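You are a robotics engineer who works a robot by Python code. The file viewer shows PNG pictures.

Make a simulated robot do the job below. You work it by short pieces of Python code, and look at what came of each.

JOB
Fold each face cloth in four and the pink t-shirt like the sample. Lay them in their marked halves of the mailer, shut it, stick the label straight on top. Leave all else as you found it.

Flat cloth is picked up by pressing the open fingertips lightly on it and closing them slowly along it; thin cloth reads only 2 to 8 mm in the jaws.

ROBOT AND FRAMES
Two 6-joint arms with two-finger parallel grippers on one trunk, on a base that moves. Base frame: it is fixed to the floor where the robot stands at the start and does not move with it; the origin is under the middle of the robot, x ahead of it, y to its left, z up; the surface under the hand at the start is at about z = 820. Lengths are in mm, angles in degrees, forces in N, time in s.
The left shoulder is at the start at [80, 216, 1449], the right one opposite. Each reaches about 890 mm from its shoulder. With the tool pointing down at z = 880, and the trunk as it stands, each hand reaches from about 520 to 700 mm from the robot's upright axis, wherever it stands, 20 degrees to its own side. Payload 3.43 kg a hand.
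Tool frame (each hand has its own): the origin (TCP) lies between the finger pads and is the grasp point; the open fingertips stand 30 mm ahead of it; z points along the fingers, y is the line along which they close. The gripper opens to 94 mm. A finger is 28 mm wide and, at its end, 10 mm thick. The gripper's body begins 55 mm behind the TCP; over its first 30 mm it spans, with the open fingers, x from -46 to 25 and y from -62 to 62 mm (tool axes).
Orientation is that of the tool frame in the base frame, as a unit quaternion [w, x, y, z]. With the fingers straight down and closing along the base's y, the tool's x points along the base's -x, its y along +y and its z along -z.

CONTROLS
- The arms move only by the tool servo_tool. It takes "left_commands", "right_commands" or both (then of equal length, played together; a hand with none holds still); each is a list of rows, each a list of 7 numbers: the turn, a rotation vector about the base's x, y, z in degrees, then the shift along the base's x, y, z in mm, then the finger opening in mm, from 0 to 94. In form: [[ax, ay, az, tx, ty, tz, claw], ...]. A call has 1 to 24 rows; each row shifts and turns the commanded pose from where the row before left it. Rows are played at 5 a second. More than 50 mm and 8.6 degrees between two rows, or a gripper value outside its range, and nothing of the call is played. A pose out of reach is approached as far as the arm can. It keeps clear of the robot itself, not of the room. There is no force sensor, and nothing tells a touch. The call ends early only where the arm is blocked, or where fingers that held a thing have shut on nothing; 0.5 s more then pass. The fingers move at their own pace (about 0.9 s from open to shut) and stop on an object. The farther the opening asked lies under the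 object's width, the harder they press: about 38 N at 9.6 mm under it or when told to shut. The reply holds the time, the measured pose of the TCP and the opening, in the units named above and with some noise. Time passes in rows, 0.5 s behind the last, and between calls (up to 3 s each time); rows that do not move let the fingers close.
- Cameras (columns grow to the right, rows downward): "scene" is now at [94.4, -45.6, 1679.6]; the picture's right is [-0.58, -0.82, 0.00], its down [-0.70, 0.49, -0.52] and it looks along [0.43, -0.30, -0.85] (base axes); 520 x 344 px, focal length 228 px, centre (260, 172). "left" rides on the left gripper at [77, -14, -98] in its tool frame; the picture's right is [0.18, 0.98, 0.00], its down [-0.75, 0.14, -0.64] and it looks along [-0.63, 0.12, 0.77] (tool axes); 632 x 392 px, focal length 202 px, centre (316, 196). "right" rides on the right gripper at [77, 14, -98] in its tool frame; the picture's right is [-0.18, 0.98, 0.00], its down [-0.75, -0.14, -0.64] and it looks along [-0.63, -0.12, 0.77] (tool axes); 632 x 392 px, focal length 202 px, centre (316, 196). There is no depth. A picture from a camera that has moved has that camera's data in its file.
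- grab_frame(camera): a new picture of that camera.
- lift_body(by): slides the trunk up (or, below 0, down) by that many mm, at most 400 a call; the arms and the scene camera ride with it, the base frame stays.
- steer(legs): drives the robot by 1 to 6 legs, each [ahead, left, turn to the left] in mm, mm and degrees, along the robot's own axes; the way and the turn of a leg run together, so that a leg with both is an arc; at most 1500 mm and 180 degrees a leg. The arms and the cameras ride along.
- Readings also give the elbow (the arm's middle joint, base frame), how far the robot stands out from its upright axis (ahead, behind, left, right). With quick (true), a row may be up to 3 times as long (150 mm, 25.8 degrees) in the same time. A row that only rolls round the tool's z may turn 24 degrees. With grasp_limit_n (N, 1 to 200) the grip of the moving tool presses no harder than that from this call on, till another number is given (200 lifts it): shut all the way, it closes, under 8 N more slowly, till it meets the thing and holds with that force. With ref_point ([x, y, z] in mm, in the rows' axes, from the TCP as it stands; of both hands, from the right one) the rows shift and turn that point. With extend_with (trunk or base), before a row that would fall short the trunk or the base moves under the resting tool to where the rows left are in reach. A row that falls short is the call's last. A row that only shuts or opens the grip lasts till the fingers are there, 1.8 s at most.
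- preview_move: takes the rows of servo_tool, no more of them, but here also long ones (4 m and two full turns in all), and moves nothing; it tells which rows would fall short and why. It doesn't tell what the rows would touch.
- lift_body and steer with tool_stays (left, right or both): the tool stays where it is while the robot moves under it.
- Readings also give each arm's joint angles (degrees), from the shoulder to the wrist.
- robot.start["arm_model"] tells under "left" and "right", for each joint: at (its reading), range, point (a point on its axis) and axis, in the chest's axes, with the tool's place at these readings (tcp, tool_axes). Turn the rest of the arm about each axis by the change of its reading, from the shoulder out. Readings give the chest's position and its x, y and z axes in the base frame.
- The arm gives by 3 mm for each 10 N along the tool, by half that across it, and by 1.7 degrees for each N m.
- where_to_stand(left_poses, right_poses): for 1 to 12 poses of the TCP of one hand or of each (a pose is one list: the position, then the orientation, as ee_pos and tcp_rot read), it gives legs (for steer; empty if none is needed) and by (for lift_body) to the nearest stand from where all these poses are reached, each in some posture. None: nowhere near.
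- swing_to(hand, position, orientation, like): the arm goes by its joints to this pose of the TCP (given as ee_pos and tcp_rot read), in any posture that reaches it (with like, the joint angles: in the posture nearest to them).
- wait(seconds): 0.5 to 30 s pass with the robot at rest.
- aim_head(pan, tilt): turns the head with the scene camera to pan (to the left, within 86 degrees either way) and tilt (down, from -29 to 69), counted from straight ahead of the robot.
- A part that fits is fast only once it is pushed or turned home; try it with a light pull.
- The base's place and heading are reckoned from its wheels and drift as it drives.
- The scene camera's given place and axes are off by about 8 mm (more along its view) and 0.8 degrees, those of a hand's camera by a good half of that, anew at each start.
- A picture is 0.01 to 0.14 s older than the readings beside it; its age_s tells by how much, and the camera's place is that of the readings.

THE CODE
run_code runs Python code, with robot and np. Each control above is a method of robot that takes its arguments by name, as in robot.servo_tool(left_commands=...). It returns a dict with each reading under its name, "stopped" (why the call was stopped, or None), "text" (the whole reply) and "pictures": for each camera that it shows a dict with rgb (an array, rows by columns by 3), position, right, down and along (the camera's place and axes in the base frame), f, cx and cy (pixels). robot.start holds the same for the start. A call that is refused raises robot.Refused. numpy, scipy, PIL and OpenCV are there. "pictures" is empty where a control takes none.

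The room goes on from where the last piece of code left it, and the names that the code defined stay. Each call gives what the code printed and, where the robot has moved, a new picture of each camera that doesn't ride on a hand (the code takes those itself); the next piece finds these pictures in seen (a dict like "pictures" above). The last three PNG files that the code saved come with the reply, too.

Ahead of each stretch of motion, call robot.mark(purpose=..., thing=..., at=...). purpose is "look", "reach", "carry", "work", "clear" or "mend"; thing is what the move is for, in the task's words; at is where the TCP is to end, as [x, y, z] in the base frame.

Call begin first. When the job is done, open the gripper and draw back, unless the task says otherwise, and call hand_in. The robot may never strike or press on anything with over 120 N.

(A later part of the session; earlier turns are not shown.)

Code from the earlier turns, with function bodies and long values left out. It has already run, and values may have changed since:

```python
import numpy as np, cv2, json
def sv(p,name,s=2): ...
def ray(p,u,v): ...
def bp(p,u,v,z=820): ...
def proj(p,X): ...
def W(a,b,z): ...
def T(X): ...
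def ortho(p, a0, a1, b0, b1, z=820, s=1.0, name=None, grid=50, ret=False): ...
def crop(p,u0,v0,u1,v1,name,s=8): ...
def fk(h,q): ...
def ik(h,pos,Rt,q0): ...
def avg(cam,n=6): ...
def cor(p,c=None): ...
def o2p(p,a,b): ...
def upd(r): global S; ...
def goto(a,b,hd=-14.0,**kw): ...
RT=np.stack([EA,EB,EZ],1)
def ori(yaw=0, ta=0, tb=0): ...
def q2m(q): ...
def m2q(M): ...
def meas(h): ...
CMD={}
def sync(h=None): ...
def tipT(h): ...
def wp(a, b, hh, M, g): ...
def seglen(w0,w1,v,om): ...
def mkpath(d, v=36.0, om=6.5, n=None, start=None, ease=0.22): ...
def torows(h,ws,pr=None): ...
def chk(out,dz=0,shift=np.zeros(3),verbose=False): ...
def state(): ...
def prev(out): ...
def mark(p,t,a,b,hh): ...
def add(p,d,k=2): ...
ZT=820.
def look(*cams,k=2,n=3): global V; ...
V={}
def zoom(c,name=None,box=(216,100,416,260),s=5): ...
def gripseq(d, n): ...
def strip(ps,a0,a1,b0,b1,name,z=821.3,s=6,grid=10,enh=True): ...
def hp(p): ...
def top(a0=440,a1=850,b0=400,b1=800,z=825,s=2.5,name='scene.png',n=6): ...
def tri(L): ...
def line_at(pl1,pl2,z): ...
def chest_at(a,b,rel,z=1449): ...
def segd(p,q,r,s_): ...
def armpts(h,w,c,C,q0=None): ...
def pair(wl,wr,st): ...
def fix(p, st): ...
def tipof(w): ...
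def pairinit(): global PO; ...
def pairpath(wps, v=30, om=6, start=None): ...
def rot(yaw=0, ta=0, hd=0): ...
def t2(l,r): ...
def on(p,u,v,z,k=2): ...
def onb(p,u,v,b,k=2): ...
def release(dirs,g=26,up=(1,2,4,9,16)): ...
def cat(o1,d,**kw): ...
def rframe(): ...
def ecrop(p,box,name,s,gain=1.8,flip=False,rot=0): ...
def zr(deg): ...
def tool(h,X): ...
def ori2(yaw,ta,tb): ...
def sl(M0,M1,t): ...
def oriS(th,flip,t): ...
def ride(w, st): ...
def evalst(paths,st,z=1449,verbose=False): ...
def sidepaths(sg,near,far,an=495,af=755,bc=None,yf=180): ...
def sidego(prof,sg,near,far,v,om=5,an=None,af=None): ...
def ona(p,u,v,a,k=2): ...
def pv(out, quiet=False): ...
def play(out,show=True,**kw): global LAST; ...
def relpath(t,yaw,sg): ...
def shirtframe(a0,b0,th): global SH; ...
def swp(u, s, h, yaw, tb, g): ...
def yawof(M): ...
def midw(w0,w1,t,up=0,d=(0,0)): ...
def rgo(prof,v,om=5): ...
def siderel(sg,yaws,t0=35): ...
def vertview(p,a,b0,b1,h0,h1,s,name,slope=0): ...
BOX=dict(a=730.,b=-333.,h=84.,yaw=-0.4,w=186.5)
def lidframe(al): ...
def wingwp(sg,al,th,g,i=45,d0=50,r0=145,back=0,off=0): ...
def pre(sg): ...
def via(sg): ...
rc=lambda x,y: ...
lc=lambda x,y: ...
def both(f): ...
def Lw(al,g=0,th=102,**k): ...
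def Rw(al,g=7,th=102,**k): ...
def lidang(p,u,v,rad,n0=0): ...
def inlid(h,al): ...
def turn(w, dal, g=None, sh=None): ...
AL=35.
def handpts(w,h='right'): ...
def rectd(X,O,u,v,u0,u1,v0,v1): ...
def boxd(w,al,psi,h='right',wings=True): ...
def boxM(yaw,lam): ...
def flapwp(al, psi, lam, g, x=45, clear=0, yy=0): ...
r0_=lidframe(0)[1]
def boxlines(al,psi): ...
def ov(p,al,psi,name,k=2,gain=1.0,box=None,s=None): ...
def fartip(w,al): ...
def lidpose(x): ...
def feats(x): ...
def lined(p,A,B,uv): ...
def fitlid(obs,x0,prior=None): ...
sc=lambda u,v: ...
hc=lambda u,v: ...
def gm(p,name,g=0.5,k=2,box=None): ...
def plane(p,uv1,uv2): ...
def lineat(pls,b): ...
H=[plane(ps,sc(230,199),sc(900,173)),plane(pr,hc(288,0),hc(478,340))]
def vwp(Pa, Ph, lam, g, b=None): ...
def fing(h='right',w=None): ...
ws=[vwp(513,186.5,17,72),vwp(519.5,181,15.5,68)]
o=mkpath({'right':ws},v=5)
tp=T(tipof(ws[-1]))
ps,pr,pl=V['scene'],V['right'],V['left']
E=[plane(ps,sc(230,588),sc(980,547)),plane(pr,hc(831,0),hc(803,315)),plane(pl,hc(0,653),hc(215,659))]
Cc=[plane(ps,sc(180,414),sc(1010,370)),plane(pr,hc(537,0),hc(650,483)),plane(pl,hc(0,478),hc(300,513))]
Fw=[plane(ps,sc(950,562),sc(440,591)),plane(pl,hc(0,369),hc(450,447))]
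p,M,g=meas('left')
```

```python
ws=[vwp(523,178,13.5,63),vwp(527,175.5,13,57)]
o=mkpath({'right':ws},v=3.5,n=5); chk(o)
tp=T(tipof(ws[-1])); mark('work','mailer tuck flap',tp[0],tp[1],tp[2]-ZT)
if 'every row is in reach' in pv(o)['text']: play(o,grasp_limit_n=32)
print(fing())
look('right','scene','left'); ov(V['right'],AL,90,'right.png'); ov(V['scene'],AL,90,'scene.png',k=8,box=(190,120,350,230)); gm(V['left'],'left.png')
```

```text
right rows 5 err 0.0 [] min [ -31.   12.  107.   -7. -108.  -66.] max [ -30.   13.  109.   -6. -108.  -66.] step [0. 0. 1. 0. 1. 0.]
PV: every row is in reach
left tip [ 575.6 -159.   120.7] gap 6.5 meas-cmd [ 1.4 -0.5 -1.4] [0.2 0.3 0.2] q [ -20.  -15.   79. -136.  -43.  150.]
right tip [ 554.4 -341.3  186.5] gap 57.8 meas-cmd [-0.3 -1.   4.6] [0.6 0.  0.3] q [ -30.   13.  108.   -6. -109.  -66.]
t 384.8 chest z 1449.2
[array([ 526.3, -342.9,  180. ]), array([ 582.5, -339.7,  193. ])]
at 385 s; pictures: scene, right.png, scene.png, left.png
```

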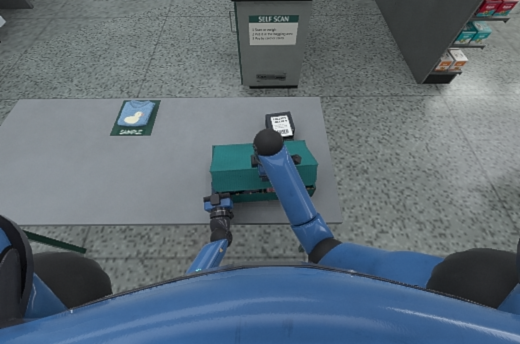

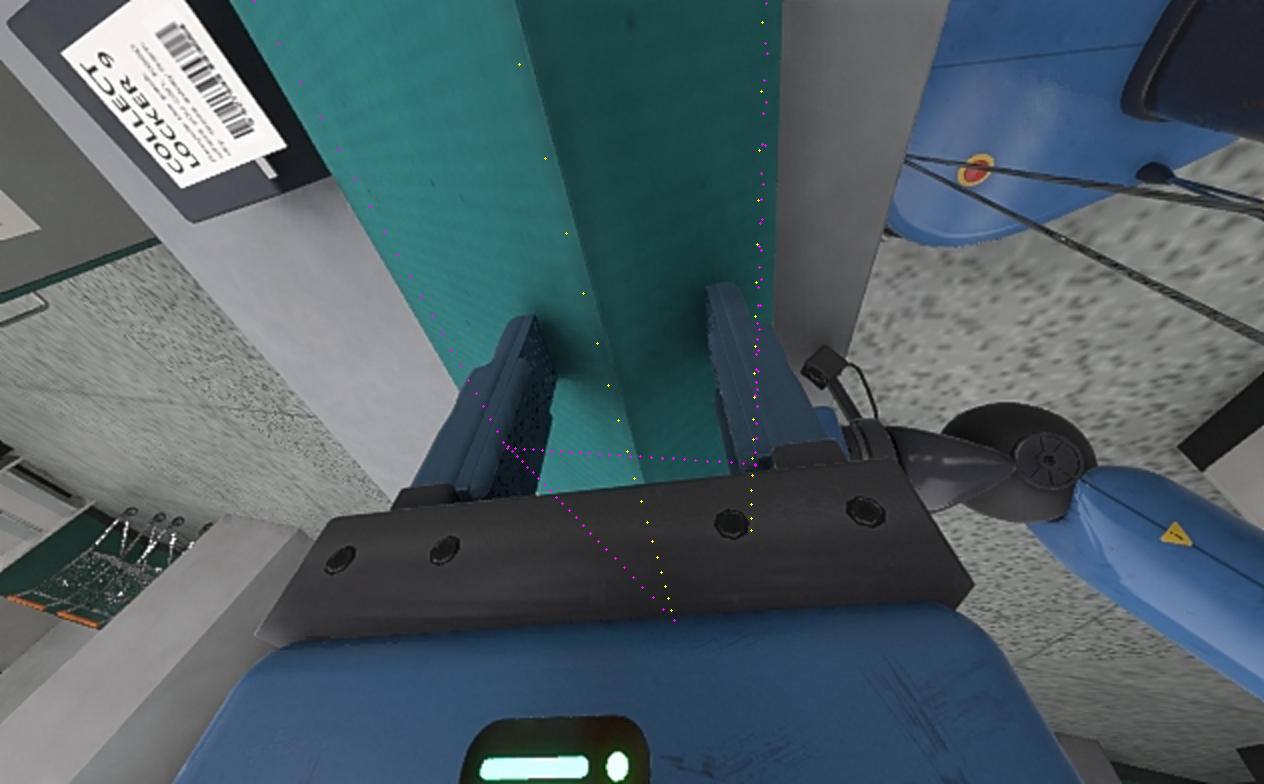

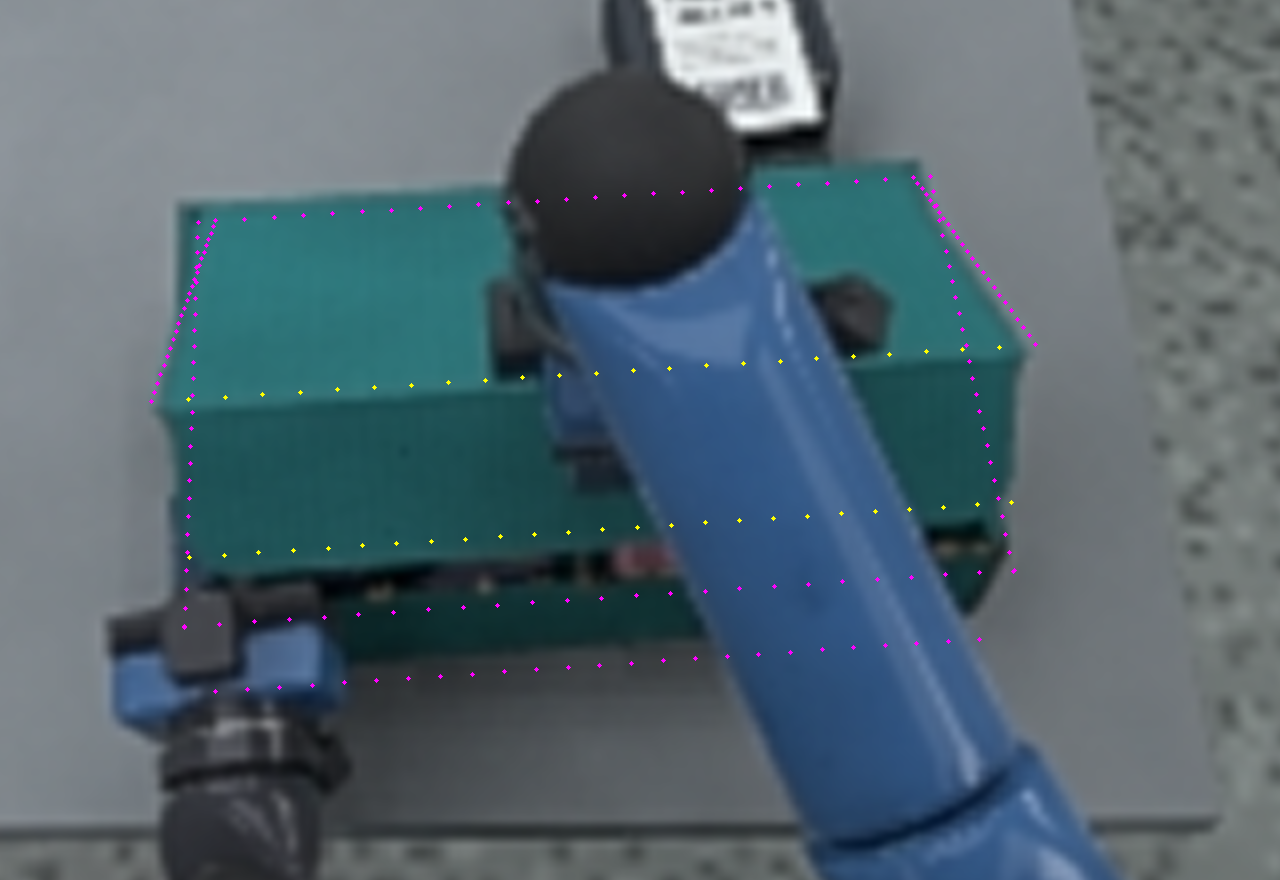

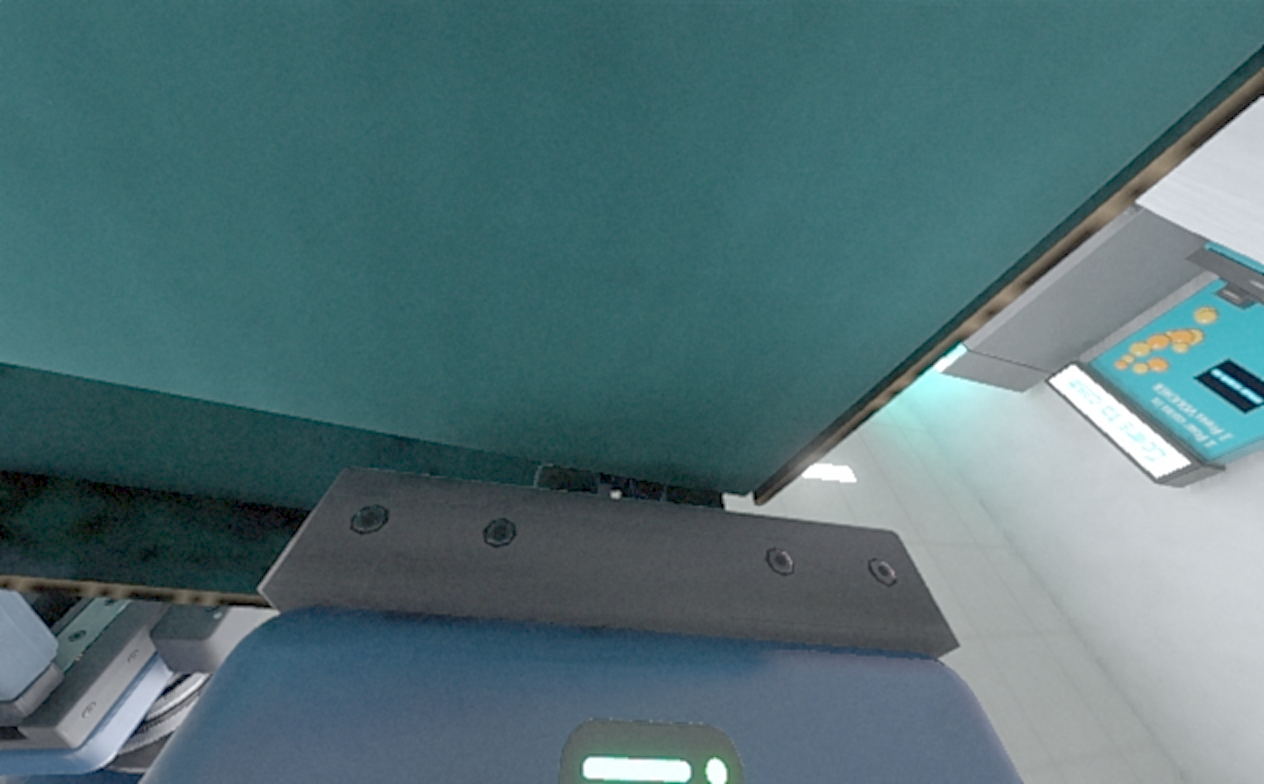

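```python
ps,pr,pl=V['scene'],V['right'],V['left']
def rep(E,Cc,Fw=None):
    for b in (-170,-260,-340,-420):
        e,c=lineat(E,b),lineat(Cc,b); d=c[0]-e[0]
        print(b,'edge',*e,'crease',*c,'front',lineat(Fw,b)[0] if Fw else '','len',np.hypot(*d).round(1),'slope',np.degrees(np.arctan2(d[1],d[0])).round(1))
E=[plane(ps,sc(230,573),sc(970,521)),plane(pr,hc(782,0),hc(773,315)),plane(pl,hc(0,582),hc(260,600))]
Cc=[plane(ps,sc(180,412),sc(1010,354)),plane(pr,hc(515,0),hc(646,483)),plane(pl,hc(0,470),hc(300,509))]
Fw=[plane(ps,sc(950,548),sc(380,592)),plane(pl,hc(0,362),hc(450,444))]
rep(E,Cc,Fw)
print('back corners',on(ps,*sc(180,204),ZT+85,1),on(ps,*sc(919,162),ZT+85,1),'front bottom',on(ps,*sc(350,660),ZT,1),on(ps,*sc(965,618),ZT,1))
```

```text
-170 edge [490.9 153. ] [0.3 0.9 0.6] crease [539.2 213.1] [-0.1 -0.1 -0. ] front [502.6  95.5] len 77.1 slope 51.2
-260 edge [497.  151.3] [0.1 0.3 0.2] crease [545.7 211.4] [-0.2 -0.2 -0. ] front [509.2  93.8] len 77.4 slope 51.0
-340 edge [502.5 149.9] [-0.  -0.1 -0.1] crease [551.5 209.9] [-0.2 -0.3 -0. ] front [515.1  92.3] len 77.5 slope 50.8
-420 edge [508.  148.4] [-0.2 -0.6 -0.4] crease [557.3 208.3] [-0.3 -0.4 -0. ] front [520.9  90.8] len 77.6 slope 50.5
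back corners [ 740.9 -123.1  905. ] [ 760.1 -521.9  905. ] front bottom [ 511.9 -214.5  820. ] [ 529.1 -533.6  820. ]
at 385 s; pictures: none, as the robot has not moved
```

```python
ws=[vwp(532,173,17.5,52),vwp(538.5,171.5,22.5,46.5)]
print(fing(w=ws[0]),fing(w=ws[1]))
o=mkpath({'right':ws},v=3.5,n=6); chk(o)
tp=T(tipof(ws[-1])); mark('work','mailer tuck flap',tp[0],tp[1],tp[2]-ZT)
if 'every row is in reach' in pv(o)['text']: play(o)
print(fing())
look('right','scene','left'); ov(V['right'],AL,105,'right.png'); ov(V['scene'],AL,105,'scene.png',k=8,box=(190,120,350,230)); gm(V['left'],'left.png')
```

```text
[array([ 532. , -341.8,  173. ]), array([ 581.5, -339.1,  188.6])] [array([ 538.5, -341.4,  171.5]), array([ 581.4, -339.1,  189.3])]
right rows 6 err 0.0 [] min [ -32.    8.  107.  -11. -107.  -66.] max [-30.  13. 111.  -6. -99. -65.] step [0. 1. 1. 1. 2. 0.]
PV: every row is in reach
left tip [ 575.2 -158.7  120.8] gap 6.5 meas-cmd [ 1.1 -0.2 -1.4] [0.2 0.3 0.4] q [ -20.  -15.   79. -136.  -43.  149.]
right tip [ 560.6 -340.7  184. ] gap 47.5 meas-cmd [ 0.6 -0.5  3.6] [ 0.1 -0.   0.2] q [-32.   8. 111. -10. -99. -65.]
t 386.7 chest z 1449.1
[array([ 538.7, -342. ,  174.9]), array([ 582.5, -339.4,  193.1])]
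at 387 s; pictures: scene, right.png, scene.png, left.png
```

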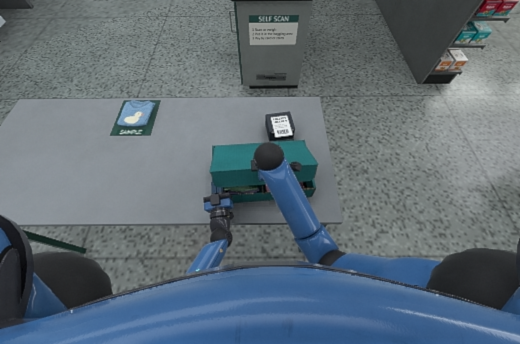

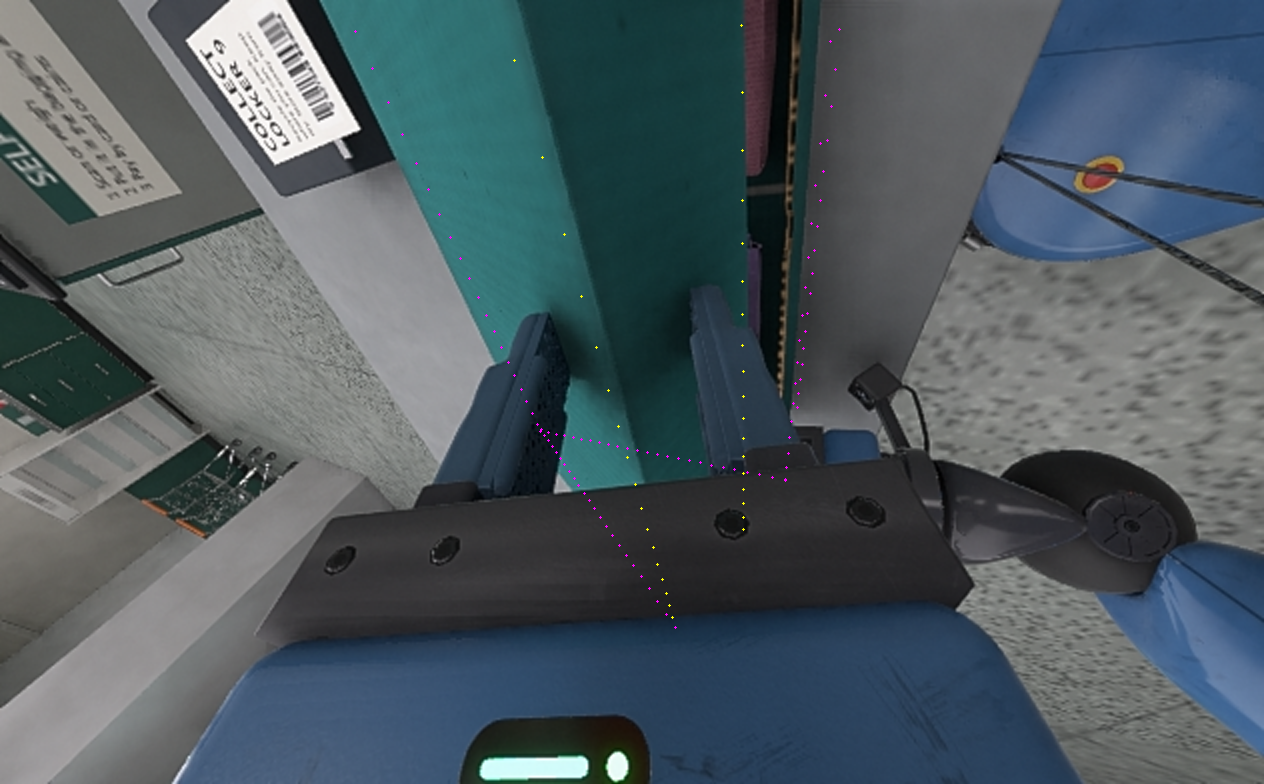

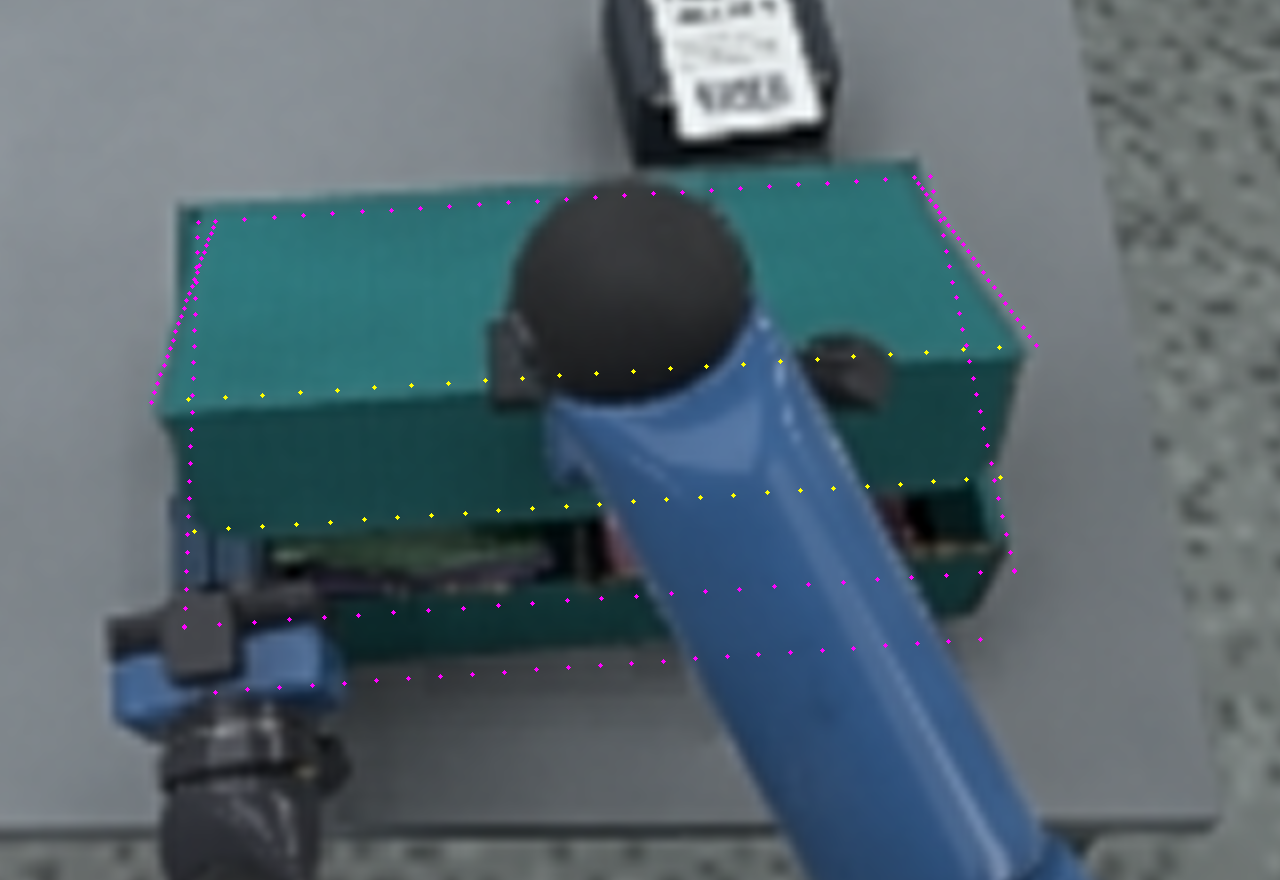

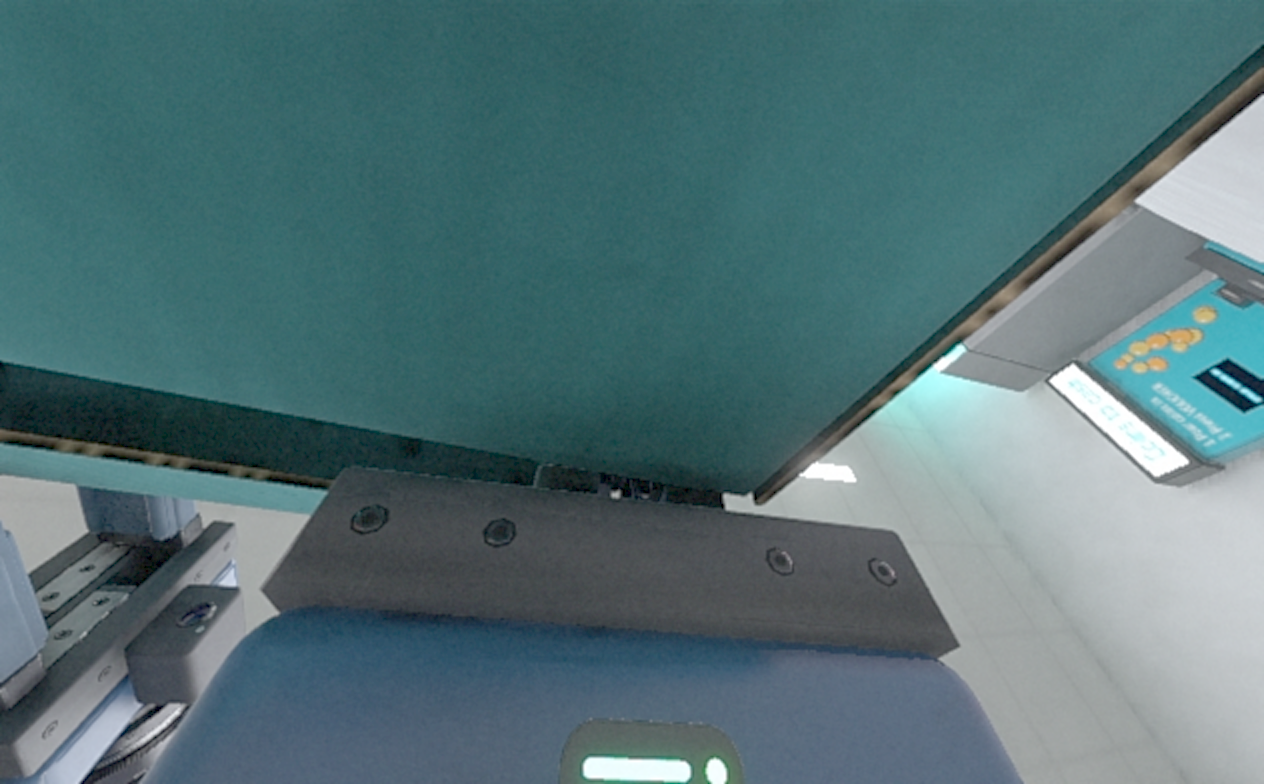

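```python
ps,pr,pl=V['scene'],V['right'],V['left']
E=[plane(ps,sc(230,537),sc(965,484)),plane(pr,hc(743,0),hc(748,315)),plane(pl,hc(0,436),hc(320,483))]
Cc=[plane(ps,sc(180,416),sc(1010,354)),plane(pr,hc(518,0),hc(646,483)),plane(pl,hc(0,473),hc(300,512))]
Fw=[plane(ps,sc(950,549),sc(400,591)),plane(pl,hc(0,362),hc(450,444)),plane(pr,hc(797,0),hc(780,380))]
rep(E,Cc,Fw); print([lineat(Fw,b) for b in (-170,-340)])
print('back corners',on(ps,*sc(178,207),ZT+85,1),on(ps,*sc(919,161),ZT+85,1))
print('hinge line',on(pr,319,0,ZT+87),on(pr,490,355,ZT+87))
print('front bottom',on(pr,820,0,ZT),on(pr,792,410,ZT),on(ps,*sc(350,662),ZT,1),on(ps,*sc(965,618),ZT,1))
```

```text
-170 edge [514.1 141.1] [0.7 0.9 0.3] crease [537.8 214.1] [-0.8 -0.7  0. ] front [502.9  96.2] len 76.8 slope 72.0
-260 edge [520.7 139.1] [0.5 0.6 0.2] crease [544.6 212.4] [-0.7 -0.6  0. ] front [509.6  94.4] len 77.1 slope 71.9
-340 edge [526.7 137.3] [0.3 0.4 0.1] crease [550.6 210.8] [-0.6 -0.6  0. ] front [515.6  92.8] len 77.3 slope 72.0
-420 edge [532.6 135.5] [0.1 0.1 0. ] crease [556.6 209.3] [-0.5 -0.5  0. ] front [521.5  91.1] len 77.6 slope 72.0
[(array([502.9,  96.2]), array([ 0.6, -0.3, -0.7])), (array([515.6,  92.8]), array([ 0.8, -0.4, -1. ]))]
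back corners [ 739.  -122.3  905. ] [ 760.8 -521.8  905. ]
hinge line [ 758.3 -453.9  907. ] [ 749.1 -228.4  907. ]
front bottom [ 521.4 -420.9  820. ] [ 499.9 -142.1  820. ] [ 511.  -214.5  820. ] [ 529.3 -533.5  820. ]
at 387 s; pictures: none, as the robot has not moved
```

```python
ws=[vwp(542,177.5,24,43)]
print(fing(w=ws[0]))
o=mkpath({'right':ws},v=3.5,n=4); chk(o)
tp=T(tipof(ws[-1])); mark('work','mailer tuck flap',tp[0],tp[1],tp[2]-ZT)
if 'every row is in reach' in pv(o)['text']: play(o)
print(fing())
look('right','scene','left'); zoom('scene','scene.png',(190,120,350,230),8); gm(V['left'],'left.png'); gm(V['right'],'right.png',0.7)
```

```text
[array([ 542. , -341.2,  177.5]), array([ 581.2, -339.1,  195. ])]
right rows 4 err 0.0 [] min [-33.   8. 111. -11. -99. -65.] max [-32.   8. 112. -11. -98. -65.] step [0. 0. 0. 0. 1. 0.]
PV: every row is in reach
left tip [ 576.  -158.8  121.5] gap 6.5 meas-cmd [ 1.8 -0.3 -0.5] [0.3 0.5 0.3] q [ -20.  -15.   79. -135.  -42.  149.]
right tip [ 562.1 -340.8  186.1] gap 45.1 meas-cmd [ 0.7 -0.7 -0.1] [0.2 0.4 0.1] q [-32.   8. 112. -11. -99. -65.]
t 387.9 chest z 1449.1
[array([ 541.5, -341.9,  177.1]), array([ 582.8, -339.6,  195.1])]
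at 388 s; pictures: scene, scene.png, left.png, right.png
```

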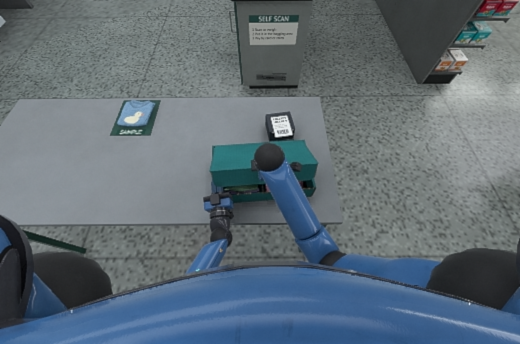

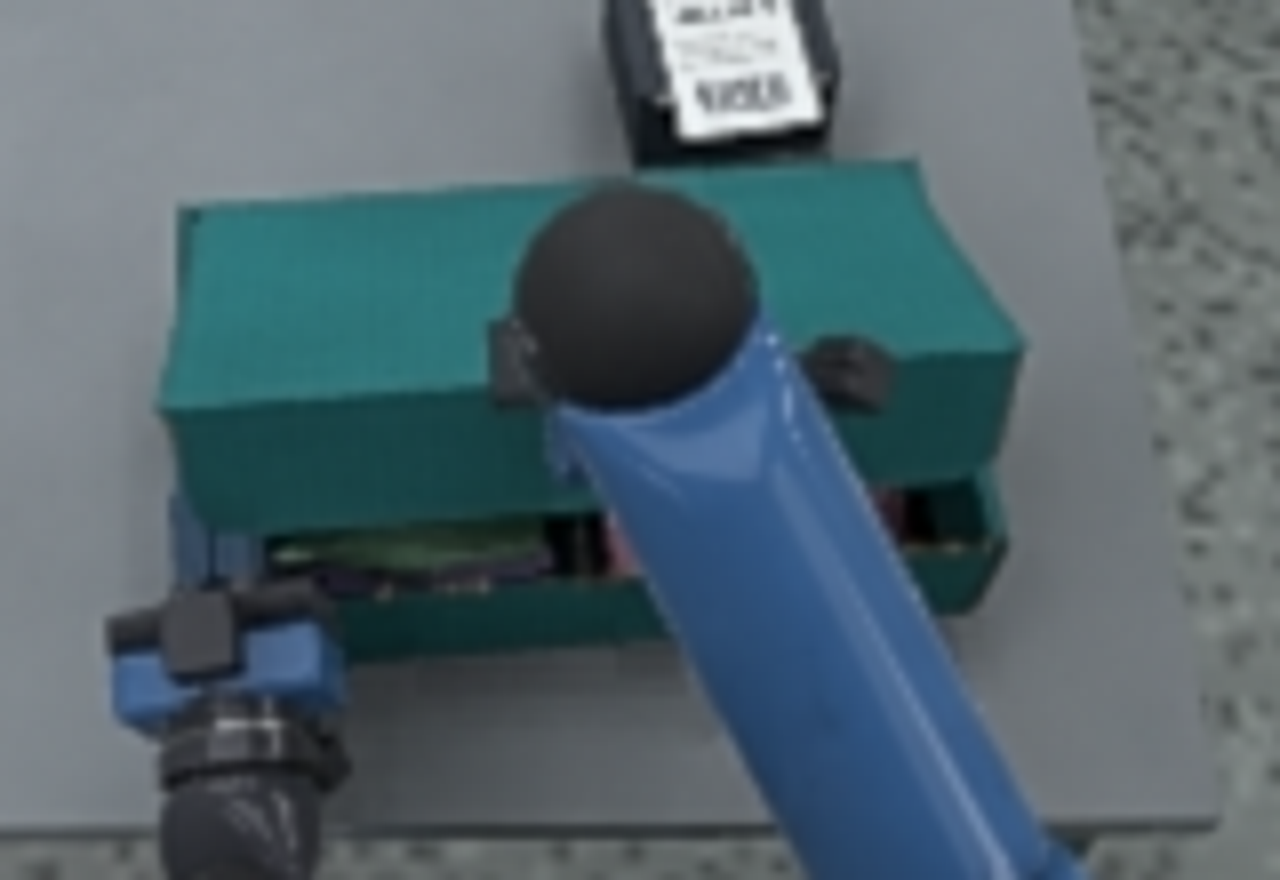

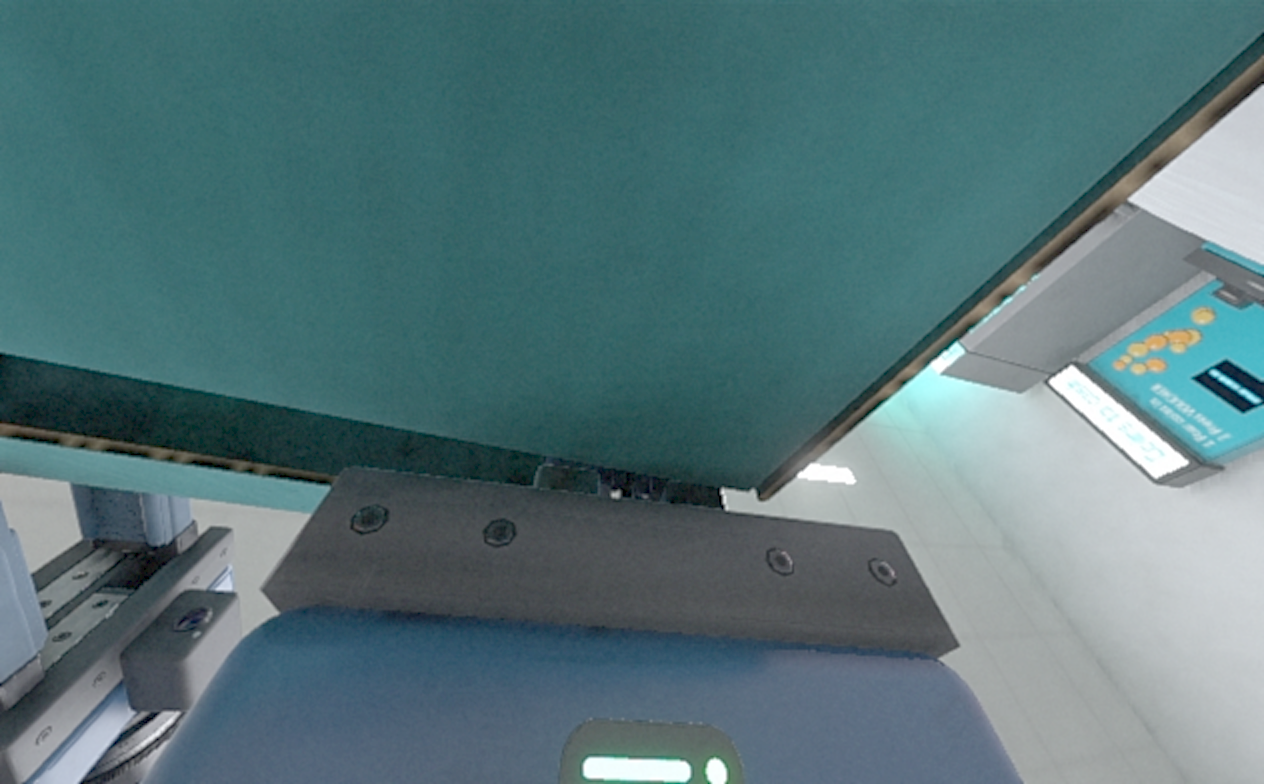

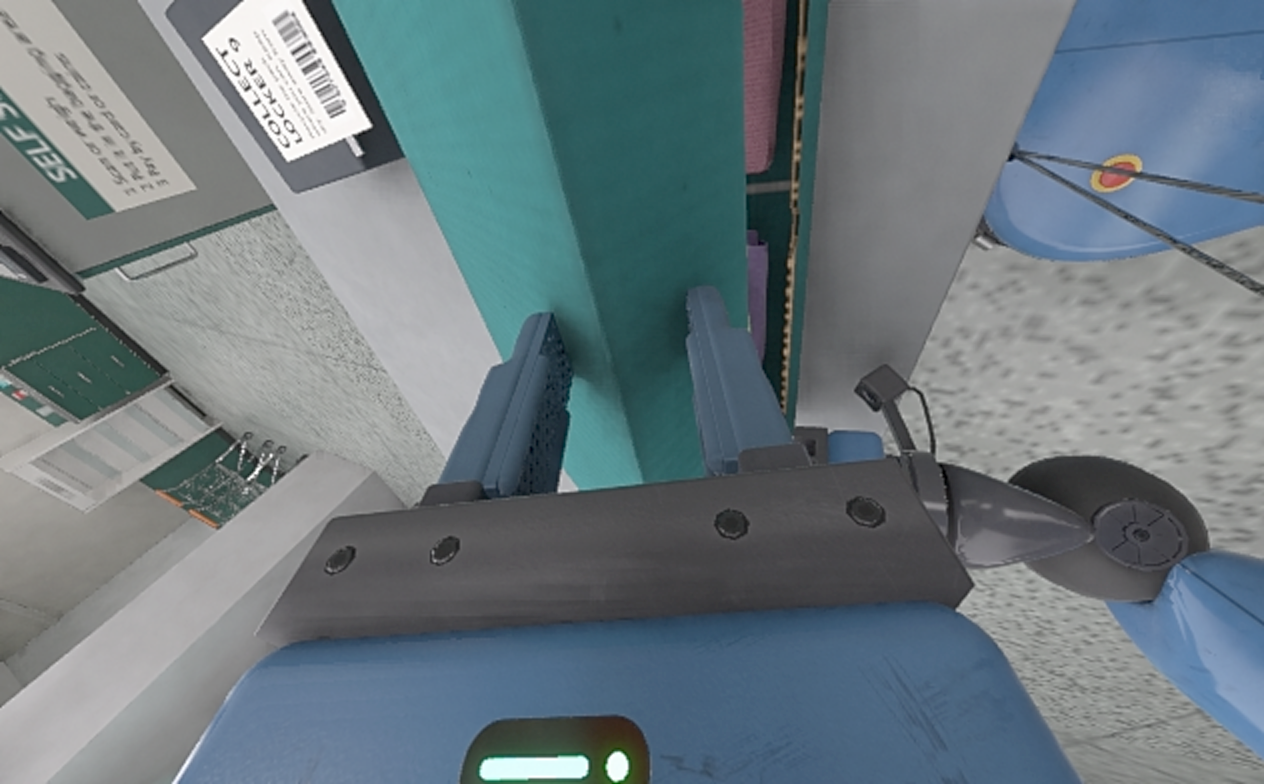

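```python
ps,pr,pl=V['scene'],V['right'],V['left']
E=[plane(ps,sc(230,533),sc(965,481)),plane(pr,hc(742,0),hc(747,315)),plane(pl,hc(0,430),hc(320,478))]
Cc=[plane(ps,sc(180,411),sc(1010,351)),plane(pr,hc(512,0),hc(643,483)),plane(pl,hc(0,471),hc(300,511))]
Fw=[plane(ps,sc(950,548),sc(400,592)),plane(pl,hc(0,353),hc(450,438)),plane(pr,hc(803,0),hc(784,380))]
rep(E,Cc,Fw); print([lineat(Fw,b) for b in (-170,-340)])
print('hinge line',on(pr,331,0,ZT+90),on(pr,498,355,ZT+92))
print('front bottom',on(pr,829,0,ZT),on(pr,796,410,ZT),on(ps,*sc(350,662),ZT,1),on(ps,*sc(965,616),ZT,1))
gm(avg('right',8),'a.png',0.6,8,(330,0,430,120))
print((T(tipof(CMD['left']))-[0,0,ZT]).round(1),(RT.T@CMD['left'][1]).round(3),CMD['left'][2])
```

```text
-170 edge [516.6 141.8] [0.  0.1 0. ] crease [539.8 216.2] [-1.3 -1.3  0.1] front [503.5  94.9] len 77.9 slope 72.7
-260 edge [523.2 139.6] [-0.1 -0.1 -0. ] crease [546.7 213.9] [-1.3 -1.2  0.1] front [510.5  93. ] len 77.9 slope 72.4
-340 edge [529.1 137.6] [-0.3 -0.3 -0.1] crease [552.9 211.9] [-1.2 -1.1  0.1] front [516.7  91.3] len 78.0 slope 72.2
-420 edge [534.9 135.6] [-0.4 -0.5 -0.2] crease [559.  209.9] [-1.1 -1.1  0.1] front [522.8  89.7] len 78.1 slope 72.0
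[(array([503.5,  94.9]), array([ 1.1, -0.5, -1.5])), (array([516.7,  91.3]), array([ 1.1, -0.5, -1.5]))]
hinge line [ 756.1 -453.2  910. ] [ 744.3 -229.1  912. ]
front bottom [ 522.3 -420.   820. ] [ 501.7 -141.   820. ] [ 511.1 -214.4  820. ] [ 530.6 -533.6  820. ]
[ 574.2 -158.7  122.3] [[ 0.13  -0.109  0.986]
 [-0.134  0.983  0.127]
 [-0.982 -0.149  0.113]] 0
at 388 s; pictures: a.png
```

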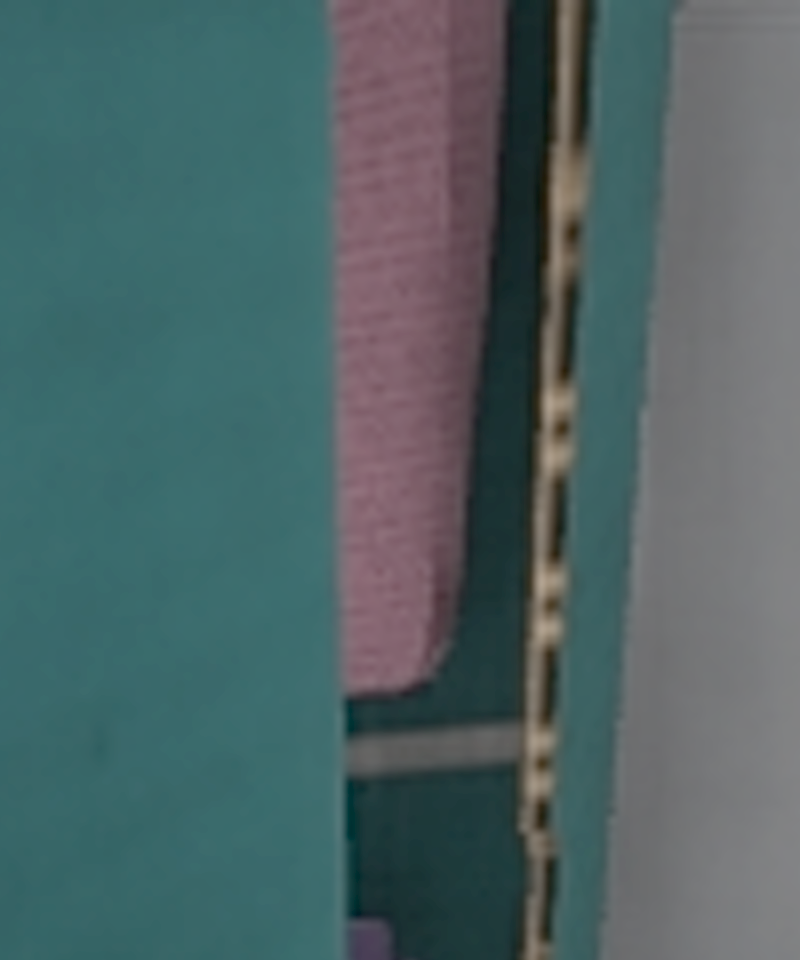

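```python
BOX.update(a=748.5,b=-324.5,yaw=4.0); AL=33.
p,M,g=CMD['left']; zt=M[:,2]; yt=M[:,1]
Lw=[(p+2*yt,M,14),(p+4*yt,M,24),(p+4*yt,M,24),(p+4*yt-4*zt,M,24),(p+4*yt-20*zt,M,24),(p+4*yt-45*zt,M,24),(p+4*yt-70*zt+[0,0,2],M,24)]
w1=(p+4*yt-100*zt+RT@np.array([0,6,16.]),M,22)
w2=wp(455,-140,175,ori2(0,70,0),14); w3=wp(465,-110,215,ori2(0,42,0),6)
oL=mkpath({'left':[w1,w2,w3]},start={'left':Lw[-1]},v=28)
Lall=Lw+oL['left']; N=len(Lall); print(N)
w0=CMD['right']; n0=9; m=N-n0
Rall=[w0]*n0+[turn(w0,-16.5*(0.5-0.5*np.cos(np.pi*(i+1)/m))) for i in range(m)]
o={'left':Lall,'right':Rall}; chk(o,verbose=True); pv(o)
for i,(l,r_) in enumerate(zip(Lall,Rall)):
    al=33 if i<n0 else 33-16.5*(0.5-0.5*np.cos(np.pi*(i-n0+1)/m))
    print(i,(T(tipof(l))-[0,0,ZT]).round(),boxd(l,al,104,'left',False),'| R',fing(w=r_)[0],boxd(r_,al,104,'right',False)['front'])
```

```text
19
left rows 19 err 0.0 [] min [ -38.  -43.   79. -138.  -72.   -2.] max [  3. -16. 143.   1. -21. 151.] step [ 7.  5.  9. 35. 13. 38.]
[[ -20.  -16.   79. -137.  -42.  151.    0.]
 [ -19.  -16.   79. -138.  -42.  151.    0.]
 [ -19.  -16.   79. -138.  -42.  151.    0.]
 [ -20.  -16.   79. -137.  -43.  151.    0.]
 [ -22.  -18.   80. -135.  -45.  150.    0.]
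 [ -26.  -21.   81. -132.  -48.  148.    0.]
 [ -31.  -23.   83. -128.  -53.  145.    0.]
 [ -34.  -25.   85. -125.  -55.  143.    0.]
 [ -38.  -28.   89. -121.  -56.  139.    0.]
 [ -37.  -33.   98. -115.  -48.  131.    0.]
 [ -33.  -37.  106. -108.  -40.  121.    0.]
 [ -28.  -40.  113.  -97.  -30.  107.    0.]
 [ -21.  -42.  120.  -77.  -22.   83.    0.]
 [ -14.  -43.  126.  -42.  -21.   45.    0.]
 [  -9.  -42.  132.  -19.  -29.   21.    0.]
 [  -5.  -40.  136.   -7.  -40.    9.    0.]
 [  -1.  -37.  140.   -2.  -53.    2.    0.]
 [   1.  -32.  143.    1.  -65.   -1.    0.]
 [   3.  -30.  143.    1.  -72.   -2.    0.]]
right rows 19 err 0.0 [] min [-39.  -6. 111. -23. -98. -65.] max [-33.   8. 113. -11. -71. -53.] step [1. 2. 1. 2. 4. 2.]
[[-33.   8. 112. -11. -98. -65.   0.]
 [-33.   8. 112. -11. -98. -65.   0.]
 [-33.   8. 112. -11. -98. -65.   0.]
 [-33.   8. 112. -11. -98. -65.   0.]
 [-33.   8. 112. -11. -98. -65.   0.]
 [-33.   8. 112. -11. -98. -65.   0.]
 [-33.   8. 112. -11. -98. -65.   0.]
 [-33.   8. 112. -11. -98. -65.   0.]
 [-33.   8. 112. -11. -98. -65.   0.]
 [-33.   7. 112. -12. -98. -65.   0.]
 [-33.   6. 112. -12. -96. -64.   0.]
 [-34.   4. 113. -13. -93. -63.   0.]
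 [-35.   2. 113. -15. -89. -62.   0.]
 [-36.  -0. 113. -16. -85. -60.   0.]
 [-37.  -2. 113. -18. -81. -59.   0.]
 [-38.  -4. 112. -20. -77. -57.   0.]
 [-39.  -5. 111. -22. -74. -55.   0.]
 [-39.  -6. 111. -23. -72. -54.   0.]
 [-39.  -6. 111. -23. -71. -53.   0.]]
PV: every row is in reach
0 [ 574. -157.  122.] {'lid': 43, 'flap': 6, 'front': 10, 'side': 11, 'table': 11} | R [ 542.  -341.2  177.5] 90
1 [ 574. -155.  122.] {'lid': 43, 'flap': 6, 'front': 10, 'side': 12, 'table': 11} | R [ 542.  -341.2  177.5] 90
2 [ 574. -155.  122.] {'lid': 43, 'flap': 6, 'front': 10, 'side': 12, 'table': 11} | R [ 542.  -341.2  177.5] 90
3 [ 570. -155.  121.] {'lid': 46, 'flap': 3, 'front': 13, 'side': 12, 'table': 10} | R [ 542.  -341.2  177.5] 90
4 [ 554. -157.  119.] {'lid': 56, 'flap': 4, 'front': 14, 'side': 13, 'table': 9} | R [ 542.  -341.2  177.5] 90
5 [ 529. -160.  117.] {'lid': 72, 'flap': 6, 'front': 13, 'side': 13, 'table': 6} | R [ 542.  -341.2  177.5] 90
6 [ 505. -164.  116.] {'lid': 86, 'flap': 16, 'front': 14, 'side': 14, 'table': 5} | R [ 542.  -341.2  177.5] 90
7 [ 491. -163.  120.] {'lid': 90, 'flap': 30, 'front': 21, 'side': 20, 'table': 9} | R [ 542.  -341.2  177.5] 90
8 [ 474. -161.  128.] {'lid': 96, 'flap': 45, 'front': 39, 'side': 38, 'table': 19} | R [ 542.  -341.2  177.5] 90
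9 [ 467. -158.  138.] {'lid': 93, 'flap': 52, 'front': 52, 'side': 51, 'table': 42} | R [ 541.3 -341.3  176. ] 89
10 [ 461. -154.  148.] {'lid': 88, 'flap': 58, 'front': 64, 'side': 63, 'table': 64} | R [ 539.5 -341.4  171.8] 84
11 [ 457. -149.  158.] {'lid': 80, 'flap': 65, 'front': 76, 'side': 75, 'table': 87} | R [ 536.8 -341.6  165. ] 76
12 [ 455. -144.  168.] {'lid': 73, 'flap': 70, 'front': 86, 'side': 86, 'table': 110} | R [ 533.8 -341.8  156.5] 67
13 [ 455. -138.  178.] {'lid': 69, 'flap': 69, 'front': 95, 'side': 94, 'table': 134} | R [ 530.8 -342.   146.8] 57
14 [ 456. -133.  187.] {'lid': 68, 'flap': 69, 'front': 104, 'side': 103, 'table': 159} | R [ 528.2 -342.2  137. ] 47
15 [ 457. -127.  195.] {'lid': 73, 'flap': 74, 'front': 112, 'side': 111, 'table': 183} | R [ 526.2 -342.3  128.1] 37
16 [ 459. -120.  204.] {'lid': 79, 'flap': 80, 'front': 120, 'side': 119, 'table': 193} | R [ 524.9 -342.4  121. ] 30
17 [ 463. -113.  211.] {'lid': 85, 'flap': 87, 'front': 127, 'side': 127, 'table': 201} | R [ 524.2 -342.5  116.4] 25
18 [ 465. -110.  215.] {'lid': 89, 'flap': 91, 'front': 131, 'side': 131, 'table': 206} | R [ 524.  -342.5  114.8] 23
at 388 s; pictures: scene
```

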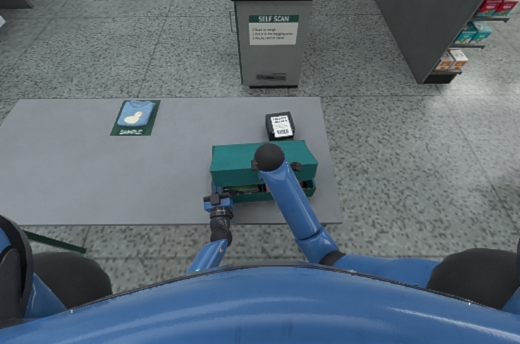

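```python
Lw=[(p,M,24),(p+3*yt-3*zt,M,24),(p+4*yt-16*zt,M,24),(p+4*yt-40*zt,M,24),(p+4*yt-68*zt+[0,0,1],M,24)]
oL=mkpath({'left':[w1,w2,w3]},start={'left':Lw[-1]},v=26,om=5.5)
Lall=Lw+oL['left']; N=len(Lall); n0=7; m=N-n0
Rall=[w0]*n0+[turn(w0,-12*(0.5-0.5*np.cos(np.pi*(i+1)/m))) for i in range(m)]
o={'left':Lall,'right':Rall}; chk(o)
tp=T(tipof(Rall[-1])); mark('work','mailer lid',tp[0],tp[1],tp[2]-ZT)
if 'every row is in reach' in pv(o)['text']: play(o)
AL=21.; print(fing())
look('right','scene','left'); zoom('scene','scene.png',(190,120,350,230),8); gm(V['left'],'left.png',0.7); gm(V['right'],'right.png',0.7)
```

```text
left rows 19 err 0.0 [] min [ -38.  -43.   79. -137.  -72.   -2.] max [  3. -15. 143.   1. -20. 151.] step [ 6.  4.  8. 30. 11. 32.]
right rows 19 err 0.0 [] min [-38.  -3. 112. -19. -98. -65.] max [-33.   8. 113. -11. -79. -58.] step [1. 1. 0. 1. 3. 1.]
PV: every row is in reach
STOPPED: stopped in row 3 (right hand): the held thing left the tool; the commanded pose is now the measured one
['stopped in row 3 (right hand): the held thing left the tool; the commanded pose is now the measured one']
left tip [ 571.  -157.   121.9] gap 23.5 meas-cmd [  96.5  -50.7 -118.7] [ -5.2 -54.7   9.9] q [ -20.  -16.   80. -137.  -42.  151.]
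right tip [ 562.3 -341.1  186.5] gap 43.5 meas-cmd [23.4  0.5 44.7] [-0.6 12.2  0.1] q [-32.   8. 112. -11. -98. -65.]
t 389.1 chest z 1449.1
[array([ 542.4, -342.2,  177.8]), array([ 582.2, -340.1,  195.3])]
at 389 s; pictures: scene, scene.png, left.png, right.png
```

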